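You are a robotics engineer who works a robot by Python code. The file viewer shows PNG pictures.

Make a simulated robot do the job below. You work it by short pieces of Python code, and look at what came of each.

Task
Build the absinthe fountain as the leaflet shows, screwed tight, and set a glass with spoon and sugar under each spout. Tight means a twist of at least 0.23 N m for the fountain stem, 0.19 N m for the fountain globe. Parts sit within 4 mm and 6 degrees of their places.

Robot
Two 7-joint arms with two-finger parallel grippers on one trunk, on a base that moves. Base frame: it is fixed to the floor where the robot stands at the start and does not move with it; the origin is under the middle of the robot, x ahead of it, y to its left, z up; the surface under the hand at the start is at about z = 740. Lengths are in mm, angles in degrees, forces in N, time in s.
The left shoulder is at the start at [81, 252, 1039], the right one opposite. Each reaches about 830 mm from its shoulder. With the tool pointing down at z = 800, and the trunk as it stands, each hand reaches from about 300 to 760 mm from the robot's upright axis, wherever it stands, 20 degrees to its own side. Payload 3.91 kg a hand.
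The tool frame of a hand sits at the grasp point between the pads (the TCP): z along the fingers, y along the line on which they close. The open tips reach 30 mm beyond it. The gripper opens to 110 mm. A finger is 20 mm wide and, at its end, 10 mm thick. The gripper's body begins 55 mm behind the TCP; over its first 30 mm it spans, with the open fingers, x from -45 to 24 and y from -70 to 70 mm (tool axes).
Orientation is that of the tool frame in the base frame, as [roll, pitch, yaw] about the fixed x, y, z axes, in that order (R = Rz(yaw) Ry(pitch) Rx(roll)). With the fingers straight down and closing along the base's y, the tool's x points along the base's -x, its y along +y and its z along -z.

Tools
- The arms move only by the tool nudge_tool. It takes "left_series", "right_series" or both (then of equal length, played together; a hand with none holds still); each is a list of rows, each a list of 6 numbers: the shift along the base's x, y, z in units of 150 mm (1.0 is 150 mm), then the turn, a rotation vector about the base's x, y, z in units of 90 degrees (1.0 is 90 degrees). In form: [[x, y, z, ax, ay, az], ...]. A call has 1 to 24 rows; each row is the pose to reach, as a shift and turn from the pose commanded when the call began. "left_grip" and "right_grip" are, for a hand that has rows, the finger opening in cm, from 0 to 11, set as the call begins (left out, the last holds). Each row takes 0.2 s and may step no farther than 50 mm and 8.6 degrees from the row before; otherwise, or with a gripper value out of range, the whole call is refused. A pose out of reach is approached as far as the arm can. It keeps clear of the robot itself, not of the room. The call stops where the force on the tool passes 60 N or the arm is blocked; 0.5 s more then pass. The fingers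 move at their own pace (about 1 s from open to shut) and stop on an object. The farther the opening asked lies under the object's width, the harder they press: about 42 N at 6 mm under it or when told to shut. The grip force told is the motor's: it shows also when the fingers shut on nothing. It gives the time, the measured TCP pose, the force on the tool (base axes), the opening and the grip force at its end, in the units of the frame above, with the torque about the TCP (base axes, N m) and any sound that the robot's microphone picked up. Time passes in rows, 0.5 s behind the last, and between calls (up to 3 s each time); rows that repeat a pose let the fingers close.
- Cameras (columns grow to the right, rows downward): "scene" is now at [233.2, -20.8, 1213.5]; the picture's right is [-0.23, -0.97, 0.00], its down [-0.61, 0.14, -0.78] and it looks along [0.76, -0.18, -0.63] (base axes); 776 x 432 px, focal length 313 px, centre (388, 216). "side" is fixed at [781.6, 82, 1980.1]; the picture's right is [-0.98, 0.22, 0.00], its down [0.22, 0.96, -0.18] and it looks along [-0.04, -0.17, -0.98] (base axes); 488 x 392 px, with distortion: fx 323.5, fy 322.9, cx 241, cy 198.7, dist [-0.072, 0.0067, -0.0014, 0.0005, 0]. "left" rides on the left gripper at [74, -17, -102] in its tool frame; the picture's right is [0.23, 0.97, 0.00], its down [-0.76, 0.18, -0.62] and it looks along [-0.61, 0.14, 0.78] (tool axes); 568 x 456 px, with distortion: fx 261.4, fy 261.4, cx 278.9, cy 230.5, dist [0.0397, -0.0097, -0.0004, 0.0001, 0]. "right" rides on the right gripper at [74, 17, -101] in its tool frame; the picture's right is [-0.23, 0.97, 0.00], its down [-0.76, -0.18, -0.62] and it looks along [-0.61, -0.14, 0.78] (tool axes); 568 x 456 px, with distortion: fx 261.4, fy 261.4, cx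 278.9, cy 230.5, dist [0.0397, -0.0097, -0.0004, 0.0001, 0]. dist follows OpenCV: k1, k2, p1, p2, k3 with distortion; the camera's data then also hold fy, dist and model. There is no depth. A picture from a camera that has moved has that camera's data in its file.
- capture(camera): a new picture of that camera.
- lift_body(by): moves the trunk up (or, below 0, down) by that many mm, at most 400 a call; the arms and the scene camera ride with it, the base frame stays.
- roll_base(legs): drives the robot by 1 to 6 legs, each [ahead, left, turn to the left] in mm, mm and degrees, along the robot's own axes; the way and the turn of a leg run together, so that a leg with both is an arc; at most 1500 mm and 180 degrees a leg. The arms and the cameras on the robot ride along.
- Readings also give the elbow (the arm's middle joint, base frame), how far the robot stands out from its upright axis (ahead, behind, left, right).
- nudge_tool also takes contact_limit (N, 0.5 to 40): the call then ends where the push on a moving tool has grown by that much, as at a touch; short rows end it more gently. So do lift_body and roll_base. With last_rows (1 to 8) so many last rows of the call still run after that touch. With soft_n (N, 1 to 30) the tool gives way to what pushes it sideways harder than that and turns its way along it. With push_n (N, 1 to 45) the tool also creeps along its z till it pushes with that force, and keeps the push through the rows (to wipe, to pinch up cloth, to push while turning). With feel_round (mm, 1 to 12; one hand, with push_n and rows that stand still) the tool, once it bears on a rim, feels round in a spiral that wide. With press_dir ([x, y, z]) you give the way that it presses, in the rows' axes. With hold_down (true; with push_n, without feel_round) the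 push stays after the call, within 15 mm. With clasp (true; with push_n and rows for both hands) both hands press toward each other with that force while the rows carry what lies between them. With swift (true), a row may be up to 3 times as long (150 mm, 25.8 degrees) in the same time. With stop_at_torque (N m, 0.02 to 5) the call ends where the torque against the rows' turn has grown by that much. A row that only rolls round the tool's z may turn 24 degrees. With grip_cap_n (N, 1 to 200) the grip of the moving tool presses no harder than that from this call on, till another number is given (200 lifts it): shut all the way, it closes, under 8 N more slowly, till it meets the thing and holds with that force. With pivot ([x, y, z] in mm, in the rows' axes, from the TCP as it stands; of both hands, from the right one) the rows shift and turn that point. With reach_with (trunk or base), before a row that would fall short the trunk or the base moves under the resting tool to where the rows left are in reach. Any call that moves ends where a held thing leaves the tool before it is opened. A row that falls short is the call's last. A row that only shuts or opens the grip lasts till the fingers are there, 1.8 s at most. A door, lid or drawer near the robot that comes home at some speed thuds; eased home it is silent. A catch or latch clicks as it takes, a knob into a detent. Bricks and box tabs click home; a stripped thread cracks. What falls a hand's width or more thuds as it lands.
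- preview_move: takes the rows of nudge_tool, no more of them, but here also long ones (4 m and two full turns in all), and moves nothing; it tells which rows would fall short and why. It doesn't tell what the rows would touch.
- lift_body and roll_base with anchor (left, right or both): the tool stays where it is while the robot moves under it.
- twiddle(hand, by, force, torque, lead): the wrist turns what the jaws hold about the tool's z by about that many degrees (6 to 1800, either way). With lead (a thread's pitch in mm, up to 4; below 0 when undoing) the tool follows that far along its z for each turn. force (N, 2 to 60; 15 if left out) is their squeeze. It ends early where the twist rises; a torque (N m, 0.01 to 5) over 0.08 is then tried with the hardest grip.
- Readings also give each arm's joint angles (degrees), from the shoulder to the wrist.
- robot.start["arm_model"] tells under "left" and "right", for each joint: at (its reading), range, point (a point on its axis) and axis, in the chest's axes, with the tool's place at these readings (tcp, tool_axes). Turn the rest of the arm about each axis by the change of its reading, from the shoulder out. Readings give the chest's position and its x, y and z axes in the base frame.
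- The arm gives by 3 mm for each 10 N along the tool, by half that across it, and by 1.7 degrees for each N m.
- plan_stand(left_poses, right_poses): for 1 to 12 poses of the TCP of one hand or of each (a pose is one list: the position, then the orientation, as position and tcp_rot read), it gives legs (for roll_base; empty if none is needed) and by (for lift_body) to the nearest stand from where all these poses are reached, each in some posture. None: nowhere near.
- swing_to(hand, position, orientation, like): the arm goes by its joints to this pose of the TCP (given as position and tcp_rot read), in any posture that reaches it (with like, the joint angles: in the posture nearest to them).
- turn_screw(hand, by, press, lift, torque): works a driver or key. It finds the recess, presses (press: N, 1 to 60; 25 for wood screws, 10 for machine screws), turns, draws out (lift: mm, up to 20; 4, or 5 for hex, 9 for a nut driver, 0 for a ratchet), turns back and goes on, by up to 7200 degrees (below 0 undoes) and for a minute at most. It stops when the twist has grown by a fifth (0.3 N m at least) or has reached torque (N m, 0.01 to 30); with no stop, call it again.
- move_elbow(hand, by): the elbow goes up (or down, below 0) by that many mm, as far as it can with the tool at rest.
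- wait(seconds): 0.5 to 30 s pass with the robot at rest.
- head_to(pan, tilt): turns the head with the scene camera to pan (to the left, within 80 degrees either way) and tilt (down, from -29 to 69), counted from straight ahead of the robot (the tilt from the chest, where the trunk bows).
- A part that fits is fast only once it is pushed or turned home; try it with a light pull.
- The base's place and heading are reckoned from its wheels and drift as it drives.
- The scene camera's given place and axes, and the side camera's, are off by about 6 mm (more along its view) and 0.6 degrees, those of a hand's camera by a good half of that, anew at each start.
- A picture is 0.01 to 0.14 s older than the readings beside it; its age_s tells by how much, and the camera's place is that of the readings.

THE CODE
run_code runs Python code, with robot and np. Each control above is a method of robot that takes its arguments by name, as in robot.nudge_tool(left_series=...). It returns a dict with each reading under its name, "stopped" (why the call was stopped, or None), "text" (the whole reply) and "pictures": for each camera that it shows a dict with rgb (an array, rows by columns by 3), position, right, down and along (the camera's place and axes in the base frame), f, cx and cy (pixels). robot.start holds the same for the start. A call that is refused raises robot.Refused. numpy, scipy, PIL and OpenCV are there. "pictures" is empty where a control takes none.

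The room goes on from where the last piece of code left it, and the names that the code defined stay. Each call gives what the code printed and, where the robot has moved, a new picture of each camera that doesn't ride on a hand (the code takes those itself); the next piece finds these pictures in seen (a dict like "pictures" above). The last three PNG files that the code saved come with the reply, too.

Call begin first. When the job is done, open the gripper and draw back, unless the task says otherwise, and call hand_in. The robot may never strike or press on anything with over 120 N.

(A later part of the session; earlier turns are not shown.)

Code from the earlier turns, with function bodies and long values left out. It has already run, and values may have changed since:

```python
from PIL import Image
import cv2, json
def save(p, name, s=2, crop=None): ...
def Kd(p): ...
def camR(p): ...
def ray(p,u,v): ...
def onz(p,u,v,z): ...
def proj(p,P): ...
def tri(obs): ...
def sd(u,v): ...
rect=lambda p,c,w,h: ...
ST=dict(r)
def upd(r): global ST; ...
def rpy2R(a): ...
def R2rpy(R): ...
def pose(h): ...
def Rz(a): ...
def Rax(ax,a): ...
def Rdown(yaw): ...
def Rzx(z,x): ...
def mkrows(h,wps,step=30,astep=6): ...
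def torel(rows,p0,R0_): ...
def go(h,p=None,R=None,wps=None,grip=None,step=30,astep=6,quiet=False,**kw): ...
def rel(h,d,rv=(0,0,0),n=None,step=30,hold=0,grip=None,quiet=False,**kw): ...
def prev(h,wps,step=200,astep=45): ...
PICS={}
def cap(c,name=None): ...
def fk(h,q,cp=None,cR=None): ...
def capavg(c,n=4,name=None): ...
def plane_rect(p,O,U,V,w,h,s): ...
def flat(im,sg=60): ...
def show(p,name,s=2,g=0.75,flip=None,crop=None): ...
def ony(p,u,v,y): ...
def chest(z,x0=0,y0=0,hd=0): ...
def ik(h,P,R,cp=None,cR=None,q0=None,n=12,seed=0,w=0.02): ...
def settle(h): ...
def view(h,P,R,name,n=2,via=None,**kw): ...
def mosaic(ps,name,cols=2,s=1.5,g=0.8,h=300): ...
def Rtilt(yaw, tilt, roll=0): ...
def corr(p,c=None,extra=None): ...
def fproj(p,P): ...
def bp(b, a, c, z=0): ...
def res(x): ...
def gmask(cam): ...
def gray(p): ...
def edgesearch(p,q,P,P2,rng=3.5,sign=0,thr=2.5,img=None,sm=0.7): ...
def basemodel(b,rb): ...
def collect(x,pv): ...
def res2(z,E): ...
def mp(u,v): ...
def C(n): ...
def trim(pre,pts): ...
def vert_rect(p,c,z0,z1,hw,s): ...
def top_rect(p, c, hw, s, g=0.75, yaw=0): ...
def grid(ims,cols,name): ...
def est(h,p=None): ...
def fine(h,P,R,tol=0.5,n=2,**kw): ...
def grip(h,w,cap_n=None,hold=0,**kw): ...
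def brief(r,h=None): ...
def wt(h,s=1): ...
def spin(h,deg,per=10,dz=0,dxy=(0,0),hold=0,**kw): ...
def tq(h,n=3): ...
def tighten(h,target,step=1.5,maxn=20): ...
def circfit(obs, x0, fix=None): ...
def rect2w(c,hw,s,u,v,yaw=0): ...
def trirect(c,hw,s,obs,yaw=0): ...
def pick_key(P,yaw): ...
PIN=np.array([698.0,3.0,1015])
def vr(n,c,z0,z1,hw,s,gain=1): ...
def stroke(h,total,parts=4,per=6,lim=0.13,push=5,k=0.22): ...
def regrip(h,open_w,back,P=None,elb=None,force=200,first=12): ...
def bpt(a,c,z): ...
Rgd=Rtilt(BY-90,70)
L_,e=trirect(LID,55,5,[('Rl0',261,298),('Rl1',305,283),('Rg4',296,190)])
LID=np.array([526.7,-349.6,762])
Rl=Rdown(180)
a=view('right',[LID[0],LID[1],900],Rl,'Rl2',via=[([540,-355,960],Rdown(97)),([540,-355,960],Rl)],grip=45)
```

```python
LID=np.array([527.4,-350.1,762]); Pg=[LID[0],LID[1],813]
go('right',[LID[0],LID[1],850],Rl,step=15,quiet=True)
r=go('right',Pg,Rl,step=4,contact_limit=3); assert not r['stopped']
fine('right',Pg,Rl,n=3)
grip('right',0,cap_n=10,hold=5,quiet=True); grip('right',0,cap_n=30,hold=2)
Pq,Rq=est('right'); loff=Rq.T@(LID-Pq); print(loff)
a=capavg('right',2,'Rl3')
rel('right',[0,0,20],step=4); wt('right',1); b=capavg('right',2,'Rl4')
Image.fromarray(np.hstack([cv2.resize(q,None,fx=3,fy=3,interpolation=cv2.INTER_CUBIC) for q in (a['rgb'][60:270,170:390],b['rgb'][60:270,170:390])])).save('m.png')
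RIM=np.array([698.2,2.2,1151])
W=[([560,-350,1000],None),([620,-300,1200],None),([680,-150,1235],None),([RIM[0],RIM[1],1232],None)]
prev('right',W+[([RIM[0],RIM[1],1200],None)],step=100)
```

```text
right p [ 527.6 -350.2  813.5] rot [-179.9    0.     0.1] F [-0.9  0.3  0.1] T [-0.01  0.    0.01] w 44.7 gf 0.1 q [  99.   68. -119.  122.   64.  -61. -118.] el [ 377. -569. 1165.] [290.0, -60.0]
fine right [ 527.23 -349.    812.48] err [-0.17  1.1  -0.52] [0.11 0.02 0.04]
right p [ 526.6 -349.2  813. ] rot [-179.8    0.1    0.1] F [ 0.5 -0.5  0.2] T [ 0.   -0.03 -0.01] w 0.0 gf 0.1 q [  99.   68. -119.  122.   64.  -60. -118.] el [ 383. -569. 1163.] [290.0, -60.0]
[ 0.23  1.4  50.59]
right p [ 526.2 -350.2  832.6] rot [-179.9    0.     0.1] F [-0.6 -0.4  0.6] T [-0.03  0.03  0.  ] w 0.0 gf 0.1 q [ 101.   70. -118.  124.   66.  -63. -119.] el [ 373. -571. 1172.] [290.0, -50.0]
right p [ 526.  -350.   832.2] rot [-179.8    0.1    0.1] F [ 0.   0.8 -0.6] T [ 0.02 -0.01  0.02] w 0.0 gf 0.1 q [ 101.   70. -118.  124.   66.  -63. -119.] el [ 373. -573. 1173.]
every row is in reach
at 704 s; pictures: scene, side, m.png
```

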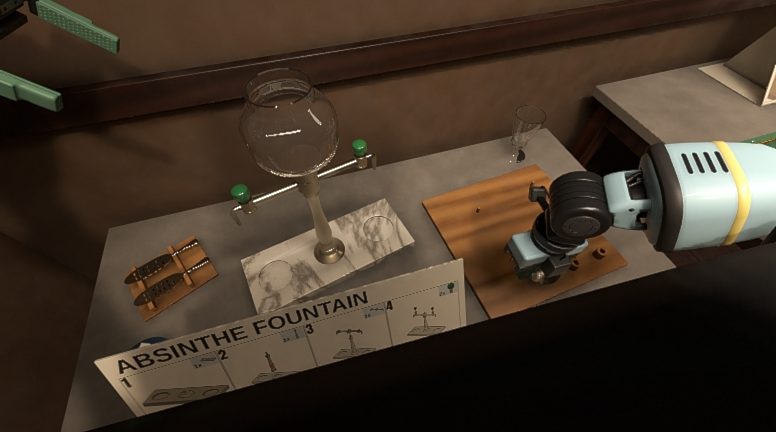

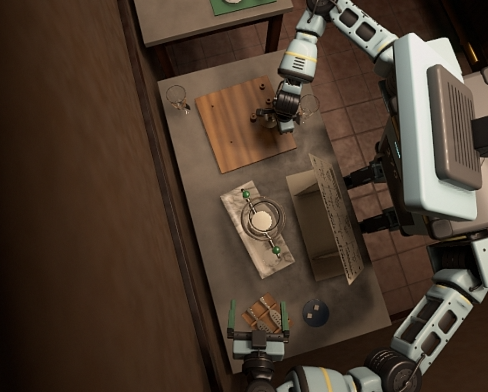

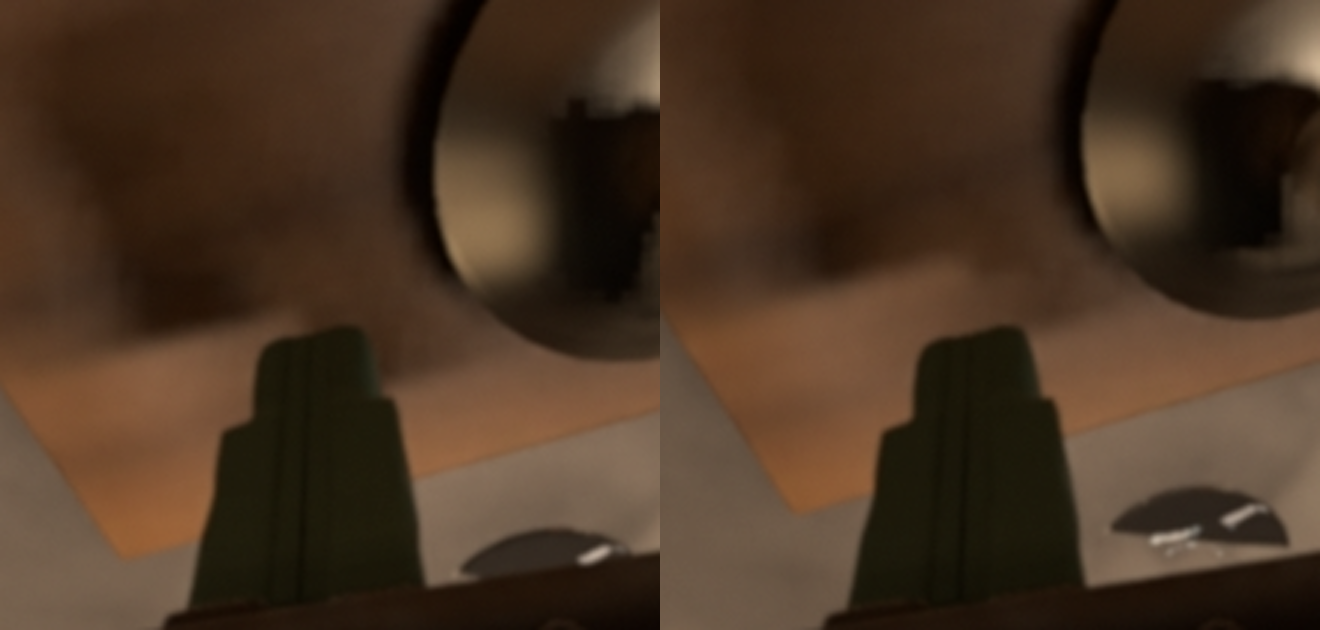

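```python
show(PICS['Rl3'],'a.png',2,.6)
rel('right',[0,0,90],step=15)
grip('right',70,hold=2,quiet=True)
a=view('right',[535,-400,930],Rl,'Rl5'); show(a,'r.png',2,.7)
c=capavg('scene',3,'Sl5'); show(c,'s.png',4,crop=(420,150,660,330))
```

```text
right p [ 526.7 -349.7  923.1] rot [-179.8    0.     0.1] F [-0.4  0.   0.4] T [-0.04  0.01 -0.02] w 0.0 gf 0.0 q [ 110.   75. -112.  132.   77.  -75. -122.] el [ 346. -584. 1199.] [290.0, -50.0]
right p [ 534.8 -399.2  930.1] rot [179.8   0.2   0.1] F [ 0.  -0.1 -0.8] T [-0.02  0.02 -0.01] w 69.3 gf 0.1 q [ 111.   82. -110.  127.   79.  -76. -133.] el [ 311. -595. 1199.] [300.0, -40.0]
at 708 s; pictures: scene, side, a.png, r.png, s.png
```

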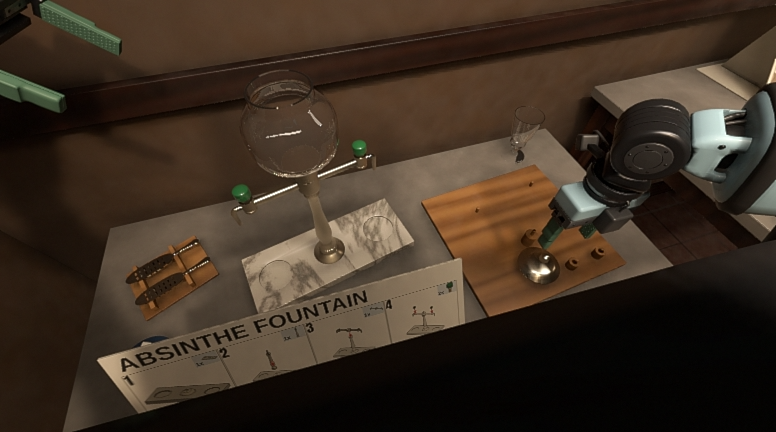

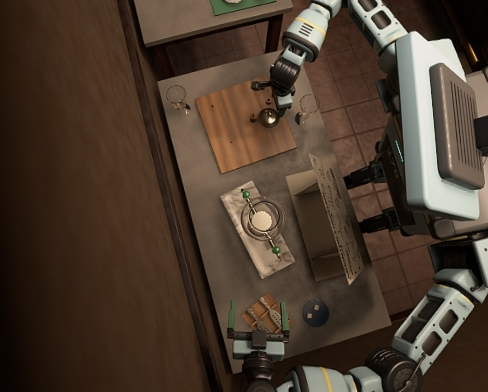

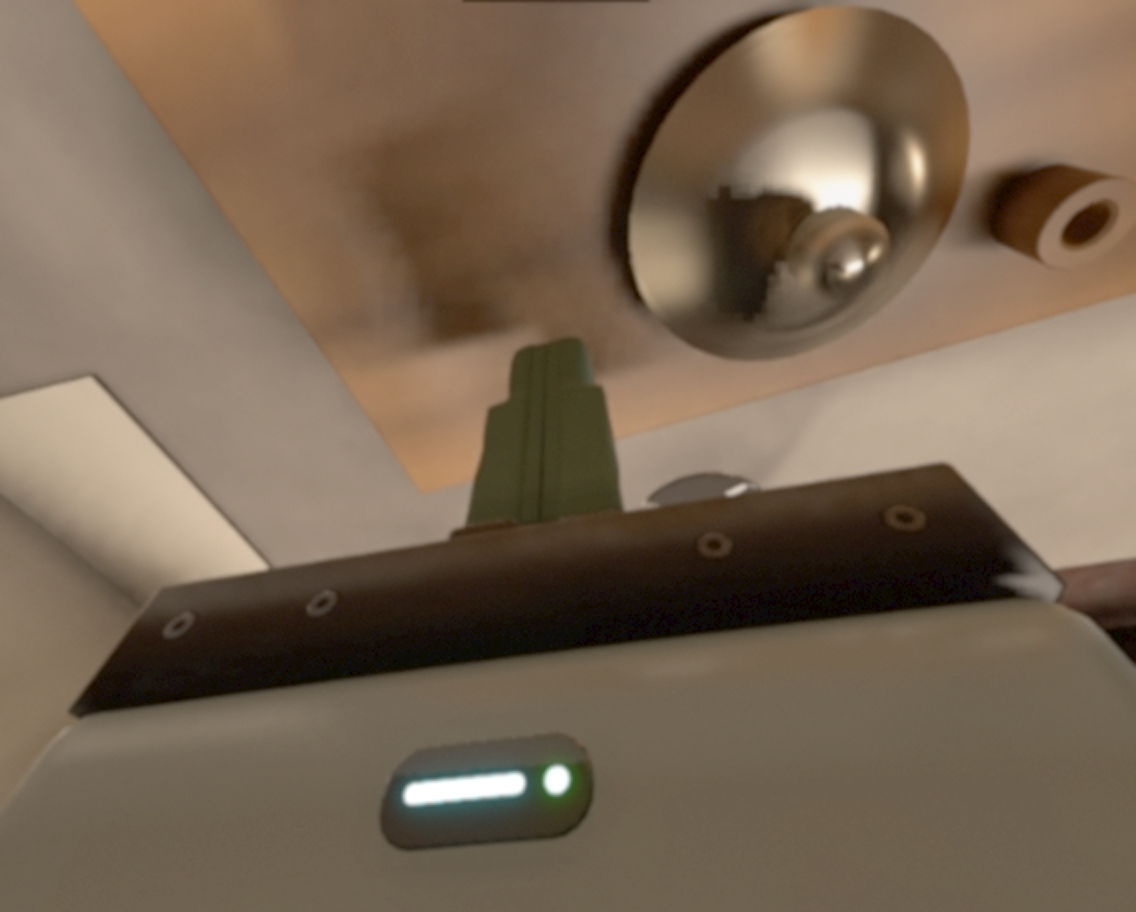

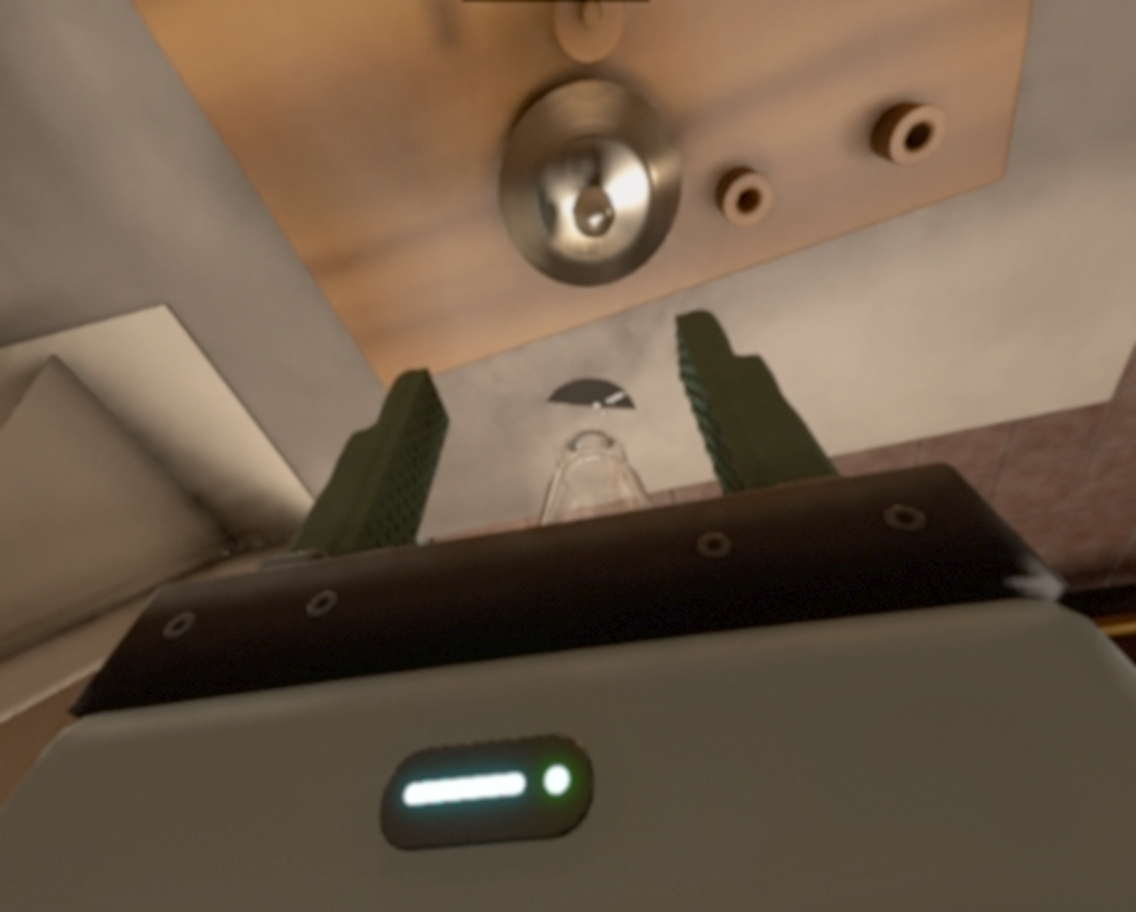

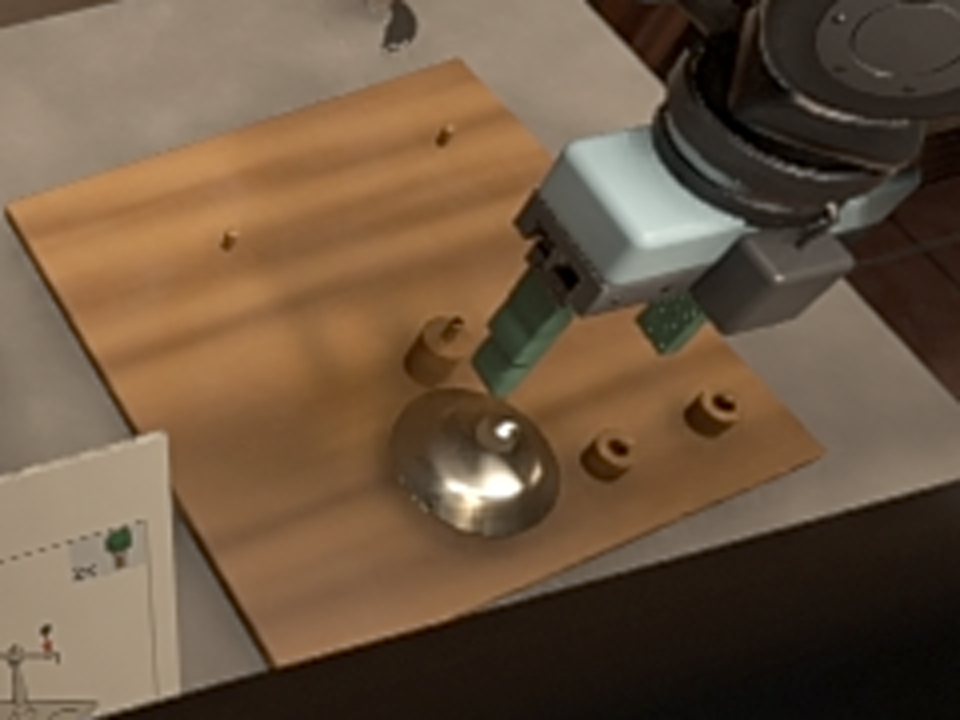

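```python
LOG=[]
def upd(r):
    global ST
    ST={k:v for k,v in r.items() if k!='pictures'}
    for l in r['text'].split('\n'):
        if 'heard' in l: print('SOUND',r['t'],l); LOG.append((r['t'],l))
    return r
b=view('right',[550,-430,920],Rdown(97),'Rl6')
L1=np.array([547,-420,762.])
c=view('right',[560,-500,850],Rtilt(97,35),'Rl7',via=[([560,-500,920],Rdown(97))])
grid([top_rect(C(n),L1,60,5) for n in ['Rl5','Rl6']]+[vr('Rl7',L1,720,840,60,5)],3,'m.png')
```

```text
right p [ 551.3 -431.5  920.1] rot [-179.9   -0.4  -83.3] F [-0.2 -0.2 -0.3] T [0.02 0.03 0.01] w 69.3 gf 0.0 q [ 106.   82. -107.  121.   80.  -74.  -57.] el [ 307. -597. 1197.] [230.0, -110.0]
right p [ 559.1 -500.1  849.7] rot [179.8  35.2 -83.3] F [-0.1 -0.3  0.4] T [0.01 0.   0.01] w 69.3 gf 0.0 q [  94.   79. -111.   82.  132.  -64. -115.] el [ 319. -593. 1177.] [290.0, -60.0]
at 714 s; pictures: scene, side, m.png
```

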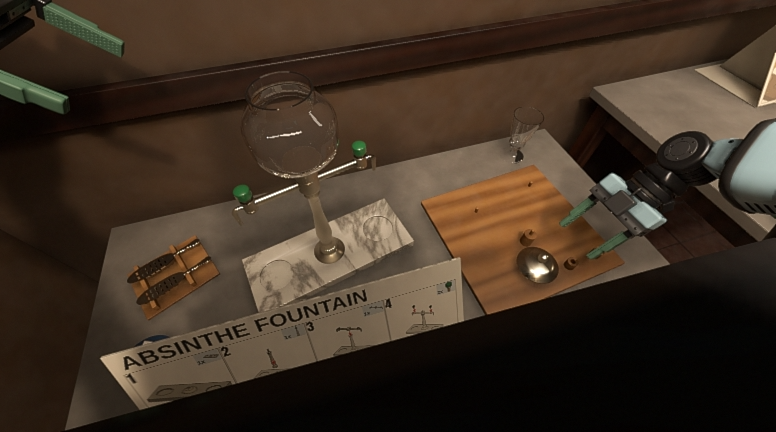

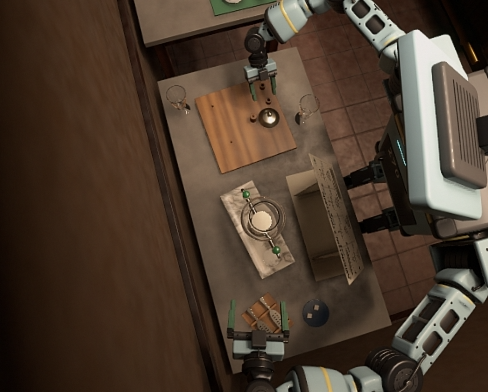

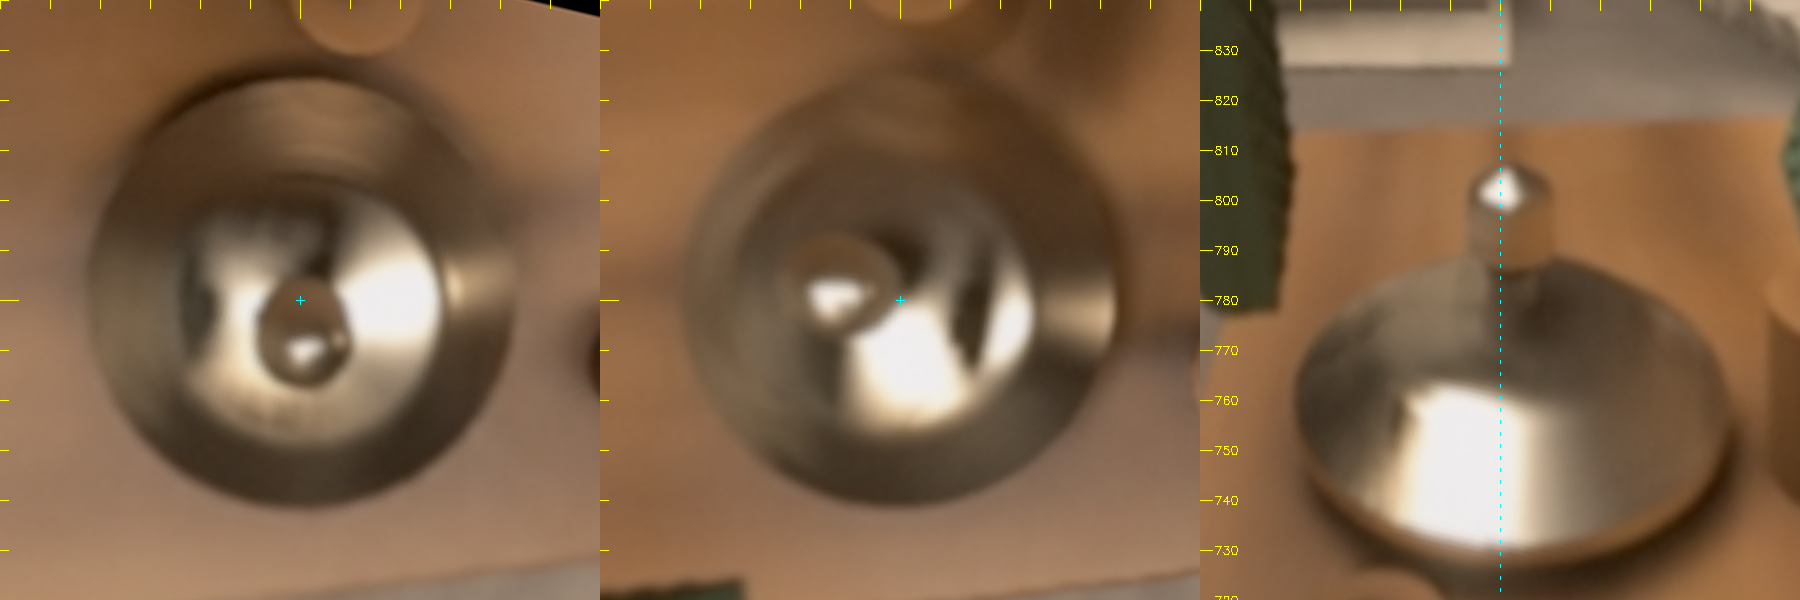

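```python
LID=np.array([548.8,-420.2,762]); Pg=[LID[0],LID[1],819]
go('right',wps=[([560,-500,920],Rdown(97)),([LID[0],LID[1],920],Rl),([LID[0],LID[1],850],Rl)],step=25,astep=7,grip=40)
r=go('right',Pg,Rl,step=3,contact_limit=2); assert not r['stopped']
fine('right',Pg,Rl,n=3)
a=capavg('right',2,'Rl8')
grip('right',26,cap_n=5,hold=4)
b=capavg('right',2,'Rl9')
def cmp(ps,name,box=(170,60,390,270),s=3,g=.7):
    Image.fromarray(np.hstack([cv2.resize((255*(q['rgb'][box[1]:box[3],box[0]:box[2]]/255.)**g).astype(np.uint8),None,fx=s,fy=s,interpolation=cv2.INTER_CUBIC) for q in ps])).save(name)
cmp([a,b],'m.png')
```

```text
right p [ 550.7 -421.6  850.2] rot [-179.9    0.1    0.1] F [0.  0.1 0.6] T [-0.02  0.    0.01] w 39.4 gf 0.0 q [ 106.   76. -118.  116.   74.  -63. -136.] el [ 338. -589. 1183.] [310.0, -30.0]
right p [ 548.9 -420.7  819.2] rot [-179.9    0.     0. ] F [ 0.1  0.8 -0.5] T [-0.01  0.01  0.02] w 39.4 gf 0.1 q [ 102.   74. -119.  114.   72.  -58. -134.] el [ 346. -583. 1178.] [310.0, -40.0]
fine right [ 549.33 -421.98  819.27] err [ 0.53 -1.78  0.27] [ 0.1  -0.15  0.08]
right p [ 549.  -422.1  819. ] rot [-179.8    0.1   -0.1] F [-0.1 -0.7 -0.4] T [ 0.01 -0.04  0.  ] w 25.7 gf 0.1 q [ 102.   74. -119.  113.   72.  -58. -136.] el [ 346. -583. 1179.] [310.0, -40.0]
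at 725 s; pictures: scene, side, m.png
```

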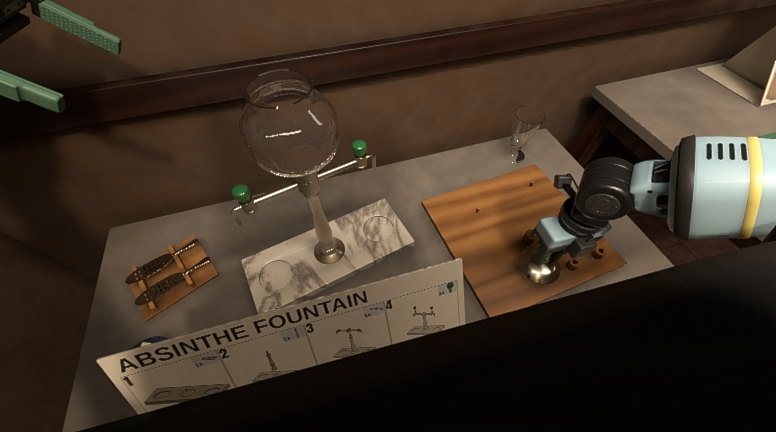

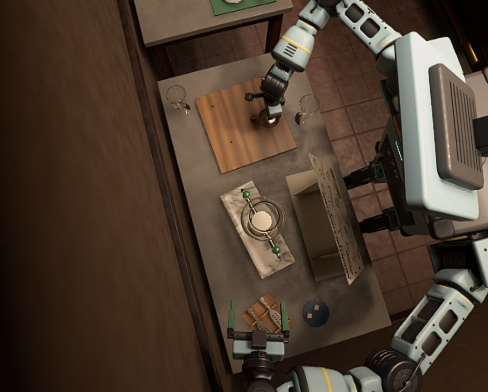

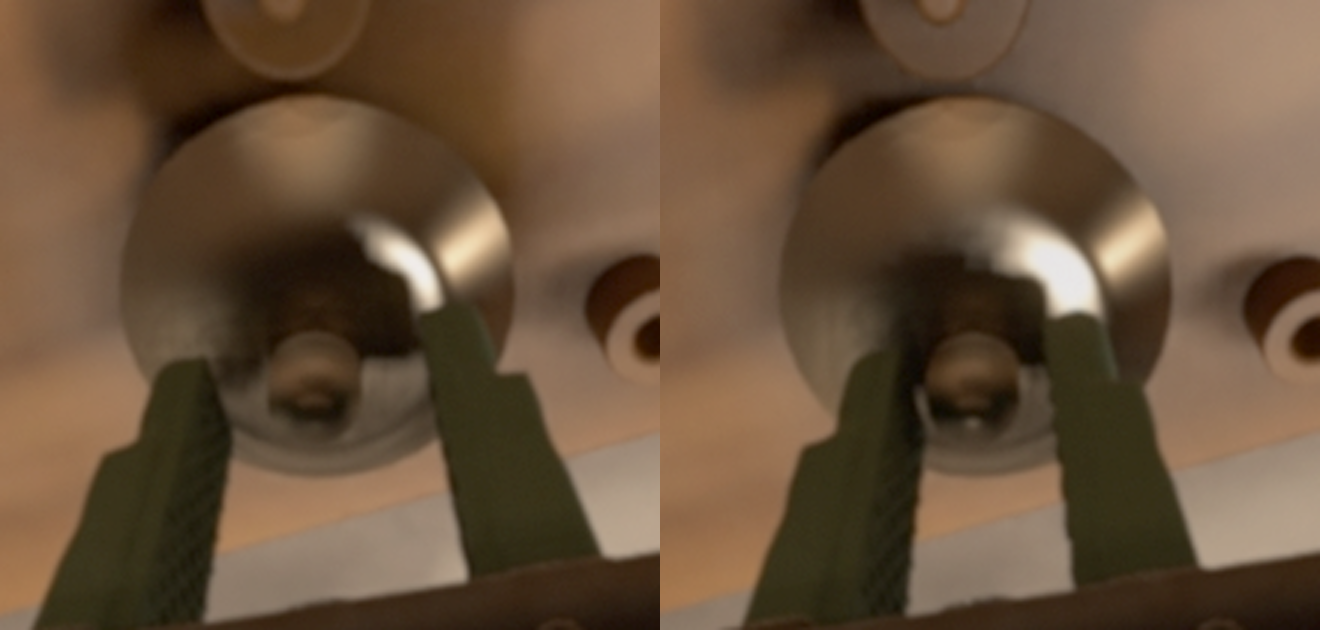

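```python
rel('right',[-.4,2,0],n=2,hold=1)
a=capavg('right',2,'Rl8')
grip('right',12,cap_n=5,hold=8)
b=capavg('right',2,'Rl9'); cmp([a,b],'m.png')
```

```text
right p [ 549.8 -420.6  819.7] rot [-179.8    0.1   -0.1] F [-0.7  0.3  0. ] T [ 0.02  0.01 -0.01] w 25.7 gf 0.1 q [ 101.   74. -119.  114.   72.  -59. -135.] el [ 347. -582. 1178.] [310.0, -40.0]
right p [ 549.8 -420.7  819.7] rot [-179.8    0.1   -0.1] F [-0.2 -0.7 -0.2] T [-0.02  0.02  0.  ] w 17.3 gf 4.7 q [ 101.   74. -119.  114.   72.  -59. -135.] el [ 347. -582. 1178.] [310.0, -40.0]
at 729 s; pictures: scene, side, m.png
```

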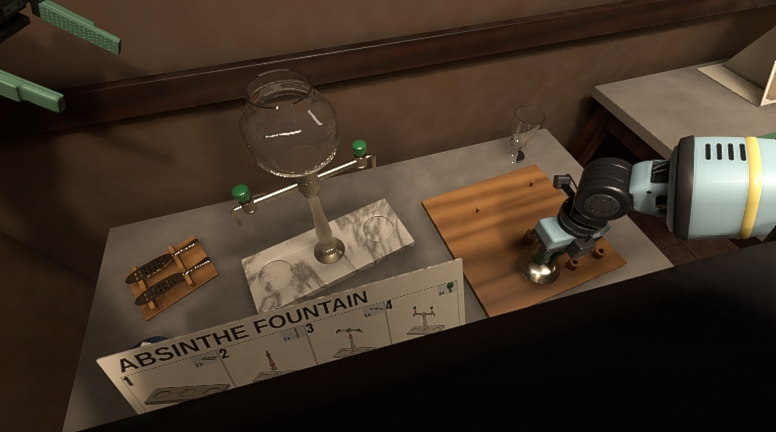

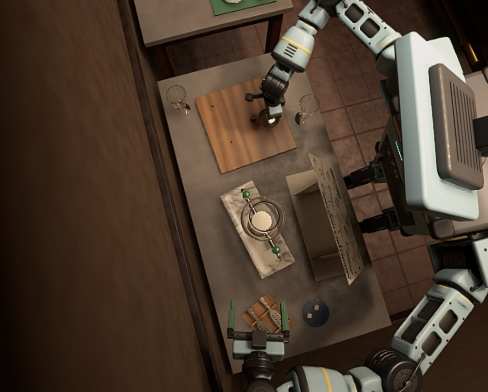

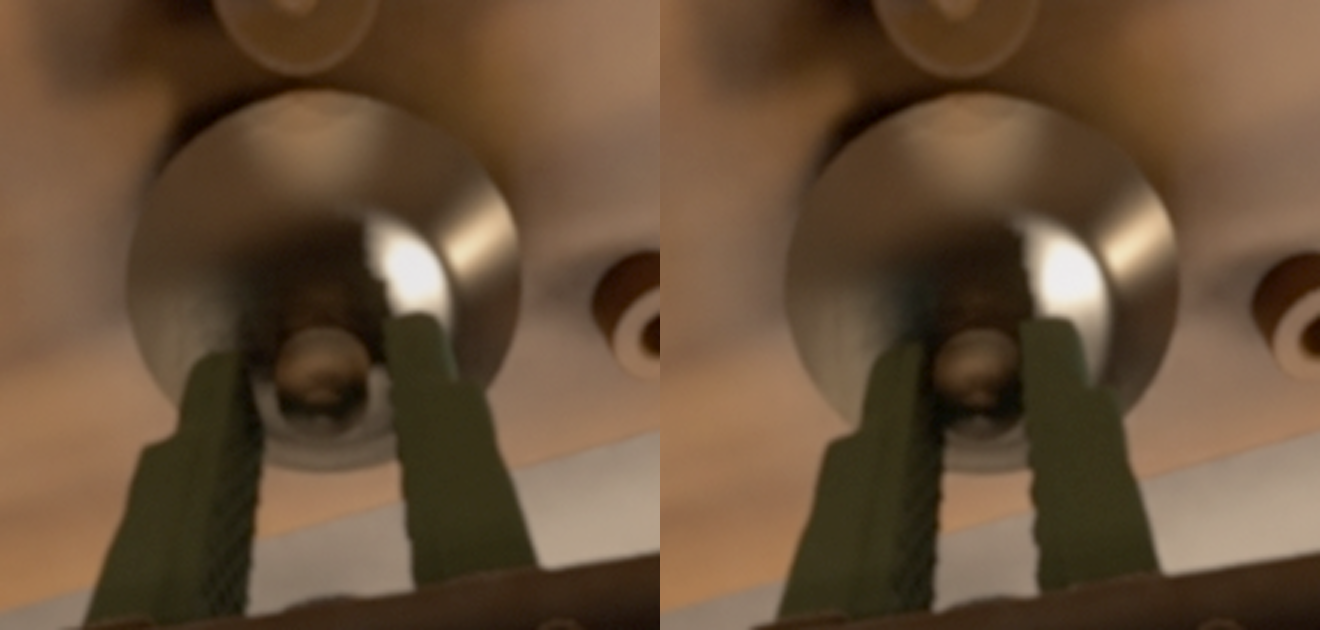

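```python
grip('right',12,cap_n=12,hold=4)
Pq,Rq=est('right'); loff=Rq.T@(LID-Pq); print(loff)
rel('right',[0,0,8],n=8,hold=1); wt('right',2)
c=capavg('right',2,'Rl10'); cmp([b,c],'m.png')
```

```text
right p [ 549.8 -420.7  819.7] rot [-179.8    0.1   -0.1] F [0.6 0.4 0.4] T [0.01 0.   0.02] w 16.9 gf 11.8 q [ 101.   74. -119.  114.   72.  -59. -135.] el [ 347. -582. 1178.] [310.0, -40.0]
[-0.34  0.8  57.76]
right p [ 547.8 -420.6  827.9] rot [-179.8    0.1   -0.1] F [-0.1 -0.5 -1. ] T [ 0.    0.   -0.02] w 16.9 gf 11.9 q [ 102.   75. -118.  115.   73.  -60. -135.] el [ 344. -584. 1179.] [310.0, -40.0]
right p [ 547.9 -420.6  827.8] rot [-179.8    0.1   -0.1] F [-0.2  0.2 -1.6] T [0.02 0.   0.01] w 16.9 gf 11.3 q [ 102.   75. -118.  115.   73.  -60. -135.] el [ 344. -584. 1179.]
at 734 s; pictures: scene, side, m.png
```

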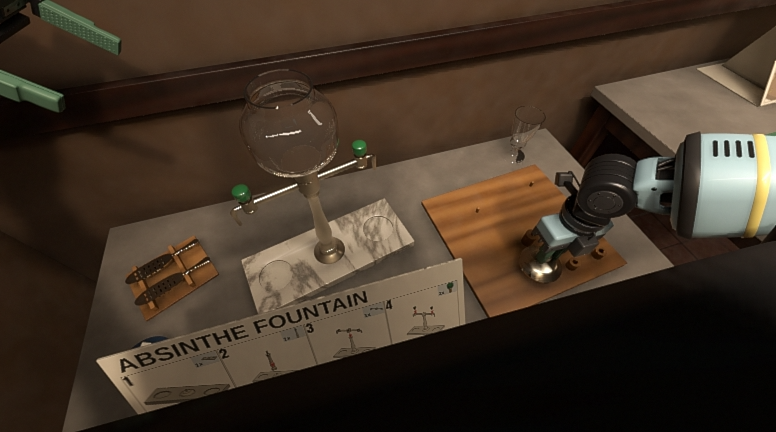

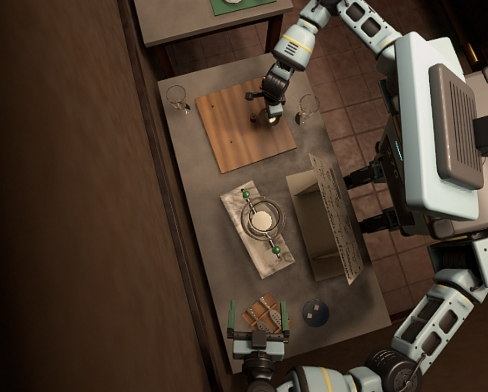

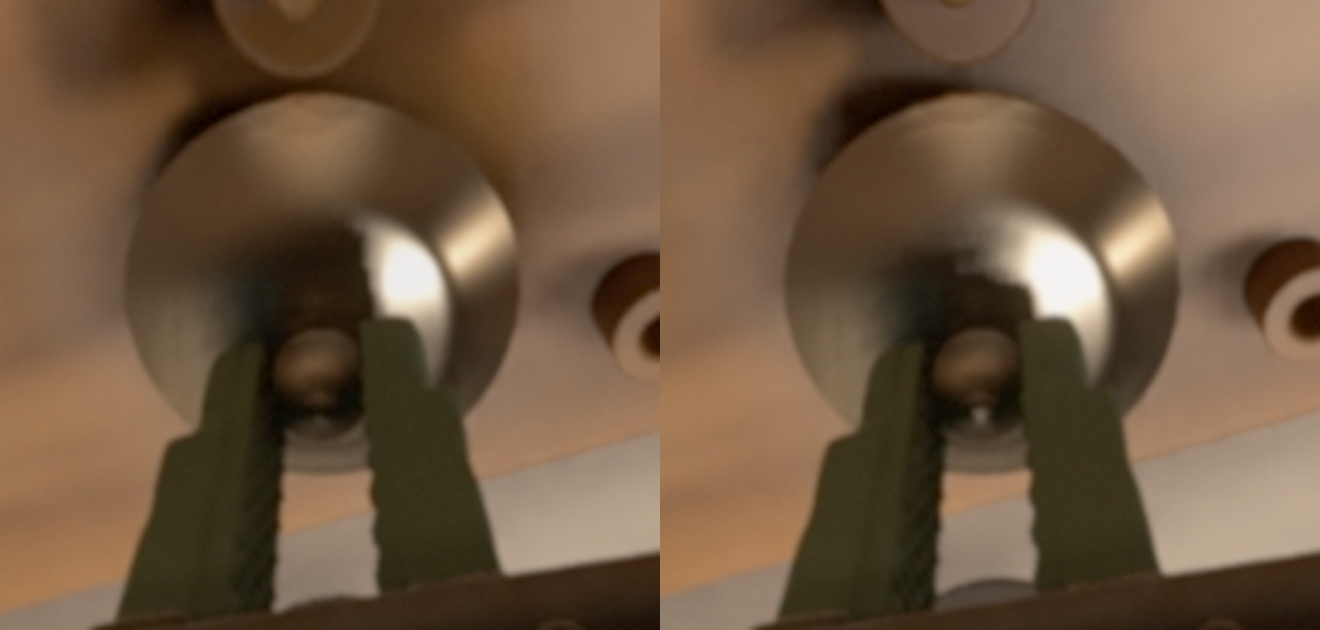

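```python
W=[([560,-400,1000],None),([620,-300,1200],None),([680,-150,1240],None),([RIM[0],RIM[1],1238],None)]
prev('right',W+[([RIM[0],RIM[1],1208],None)],step=100)
go('right',wps=W,step=20)
Ph=RIM+[0,0,2+14]-Rl@(loff*[1,0,1])
go('right',Ph,Rl,step=5); fine('right',Ph,Rl)
upd(robot.head_to(pan=0,tilt=38))
c=capavg('scene',3,'Sl6'); d=capavg('left',3,'Ll6'); b=capavg('right',2,'Rl11')
grid([vr(n,RIM,1110,1220,55,7,1.5) for n in ['Ll6','Sl6']],2,'m.png'); cmp([PICS['Rl10'],b],'m2.png')
```

```text
every row is in reach
right p [ 697.9    4.3 1237.6] rot [-179.9    0.2    0. ] F [ 0.   0.8 -1.2] T [0.01 0.   0.  ] w 16.9 gf 11.0 q [ 133.    1.  -91.   61.  113. -102. -118.] el [ 533. -247. 1356.] [250.0, -50.0]
right p [ 698.9    0.6 1224.4] rot [179.9  -0.2   0.1] F [ 0.   1.5 -0.1] T [ 0.    0.   -0.02] w 16.9 gf 11.4 q [ 133.    2.  -94.   63.  114.  -99. -118.] el [ 534. -253. 1355.] [250.0, -50.0]
fine right [ 697.89    2.17 1225.08] err [-0.65 -0.03  0.32] [-0.01 -0.34  0.16]
at 746 s; pictures: scene, side, m.png, m2.png
```

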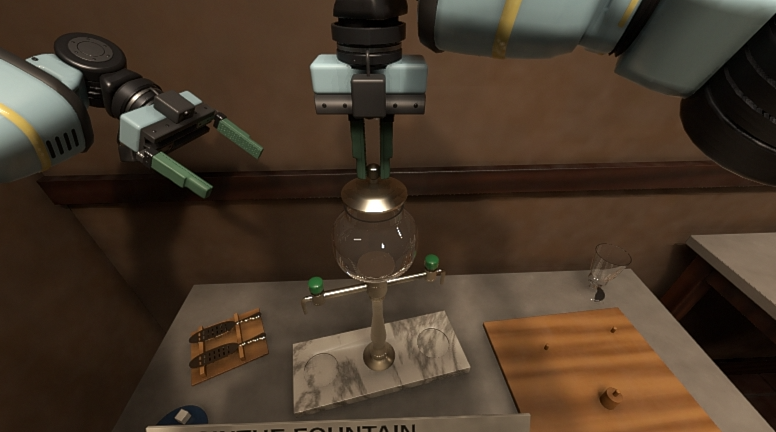

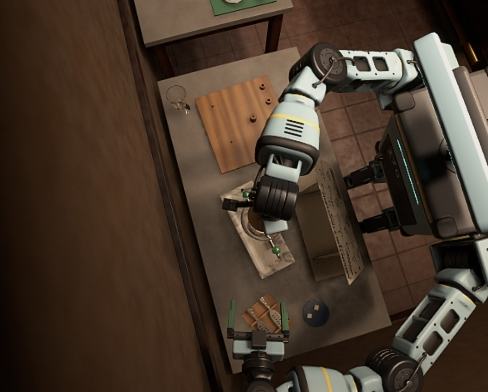

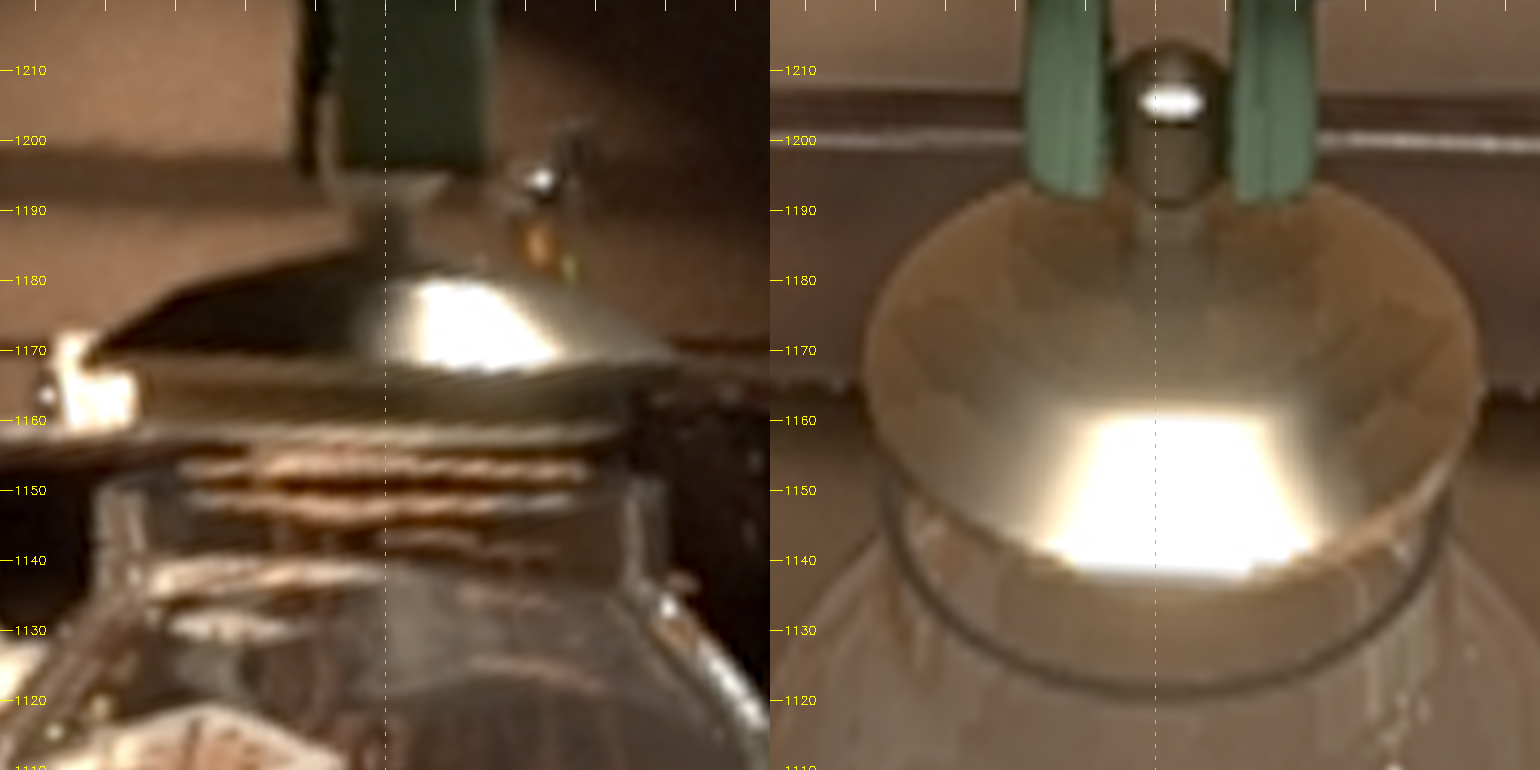

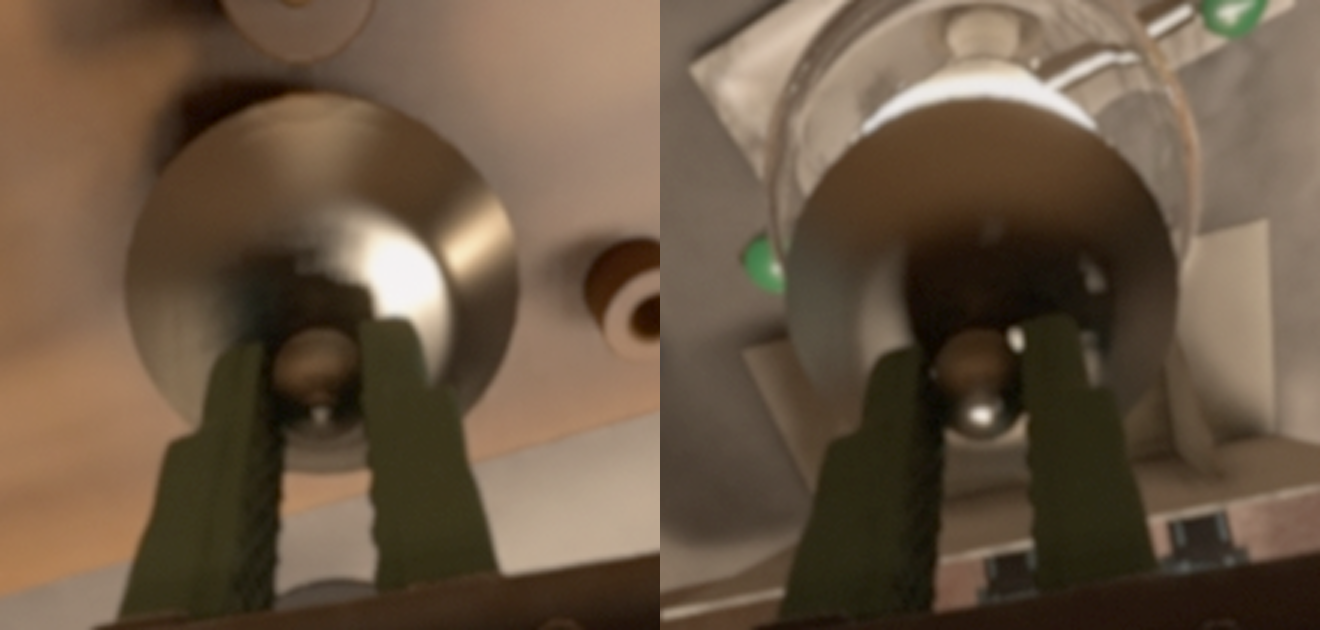

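```python
r=rel('right',[0,.7,-5],n=5,contact_limit=3,quiet=True)
if not r['stopped']: r=rel('right',[0,0,-16],n=20,contact_limit=3)
wt('right',1)
c=capavg('scene',3,'Sl7'); d=capavg('left',3,'Ll7')
grid([vr(n,RIM,1110,1220,55,7,1.5) for n in ['Ll7','Sl7']],2,'m.png')
```

```text
right p [ 697.4    3.2 1209.9] rot [-180.    -0.2    0.2] F [-0.6 -0.4 -0.5] T [ 0.02 -0.02 -0.01] w 16.9 gf 11.7 q [ 132.    3.  -94.   66.  113.  -98. -116.] el [ 537. -257. 1346.] [310.0, -50.0]
STOPPED stopped in row 16 (right hand): the force on the tool changed by as much as was asked; the commanded pose now lies on the row's line, as far along as the tool got
  >> ["stopped in row 16 (right hand): the force on the tool changed by as much as was asked; the commanded pose now lies on the row's line, as far along as the tool got"]
right p [ 697.4    3.2 1209.9] rot [-180.    -0.2    0.2] F [ 0.2  0.4 -0.6] T [ 0.04 -0.03  0.02] w 16.9 gf 11.7 q [ 132.    3.  -94.   66.  113.  -98. -116.] el [ 537. -257. 1346.]
at 752 s; pictures: scene, side, m.png
```

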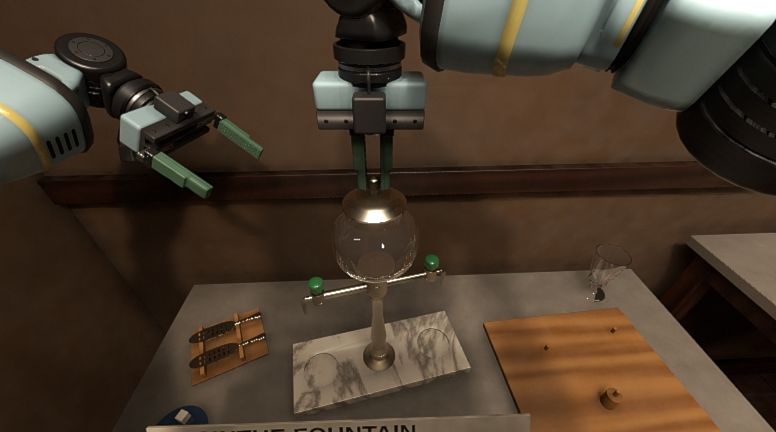

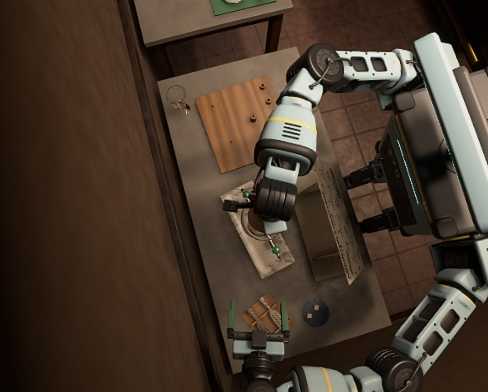

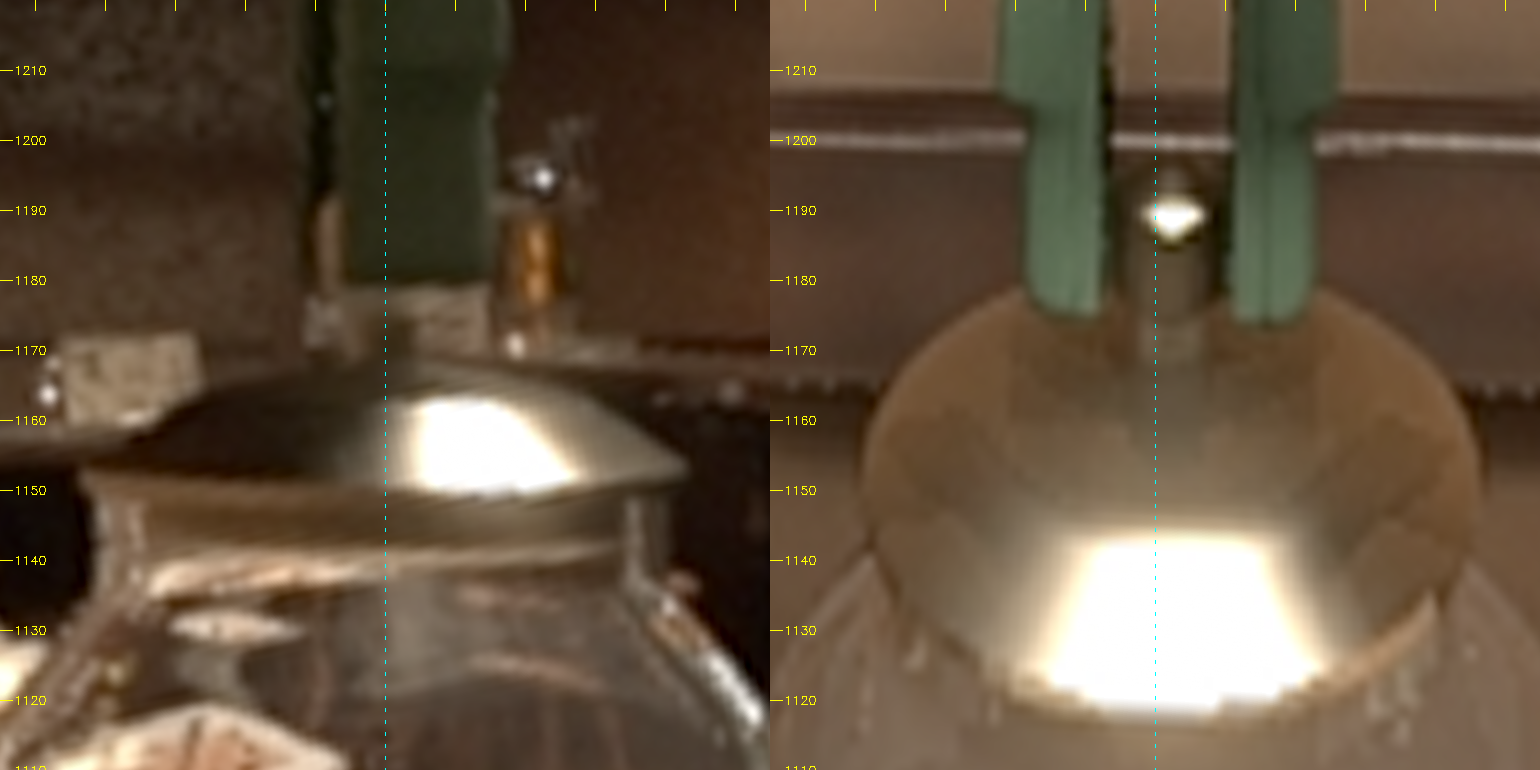

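```python
grip('right',40,hold=4); rel('right',[0,0,30],step=6)
d=capavg('left',3,'Ll8')
go('right',wps=[([680,-150,1242],None),([660,-350,1150],Rdown(90)),([640,-450,1080],Rdown(0))],step=30,astep=7,grip=110)
upd(robot.head_to(pan=-15,tilt=52))
view('right',[790,-520,1000],Rtilt(0,5),'Rq0')
view('right',[800,-480,980],Rtilt(-40,10),'Rq1')
view('right',[740,-530,880],Rtilt(0,40),'Rq2',via=[([740,-530,980],Rtilt(0,20))])
GA=np.array([880,-540,885.])
grid([top_rect(C(n),GA,70,4) for n in ['Rq0','Rq1','Rs0','Rs1','Rs2','Rp4']],3,'m.png'); grid([vr('Ll8',RIM,1110,1220,55,7,1.5)],1,'m2.png'); show(PICS['Rq2'],'r.png')
```

```text
right p [ 697.4    3.2 1209.9] rot [-180.    -0.2    0.2] F [-1.1 -0.2  0.6] T [-0.01  0.01  0.01] w 40.2 gf 0.0 q [ 132.    3.  -94.   66.  113.  -98. -116.] el [ 537. -257. 1346.] [310.0, -50.0]
right p [ 698.3    2.9 1239.2] rot [-180.    -0.2    0.1] F [ 0.7 -1.2  0.3] T [-0.01  0.05  0.02] w 40.2 gf 0.0 q [ 134.    2.  -92.   62.  113. -101. -118.] el [ 531. -247. 1359.] [310.0, -50.0]
right p [ 639.2 -450.4 1080.7] rot [179.7   0.3 179.6] F [-0.3 -0.3 -0.1] T [ 0.03  0.01 -0.01] w 109.7 gf 0.2 q [ 133.   71. -112.  102.   99.  -90.   30.] el [ 356. -578. 1264.] [140.0, -200.0]
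right p [ 789.9 -521.5  998.9] rot [-180.     4.5 -179.7] F [ 0.4 -0.8  1. ] T [0.01 0.03 0.01] w 109.7 gf 0.0 q [ 117.   49. -114.   54.  105.  -75.    2.] el [ 471. -502. 1238.] [170.0, -170.0]
right p [ 800.2 -478.9  980.3] rot [-179.8   10.3  140. ] F [-0.2  0.3 -0.3] T [0.01 0.04 0.01] w 109.7 gf 0.0 q [ 118.   47. -119.   63.   98.  -69.   56.] el [ 478. -494. 1245.] [120.0, -220.0]
right p [ 739.4 -529.5  879.8] rot [179.5  39.9 179.7] F [-0.2  0.9 -0.2] T [ 0.03 -0.02  0.01] w 109.7 gf 0.1 q [ 107.   71. -122.   88.   60.  -21.   42.] el [ 361. -577. 1190.] [140.0, -230.0]
at 770 s; pictures: scene, side, m.png, m2.png, r.png
```

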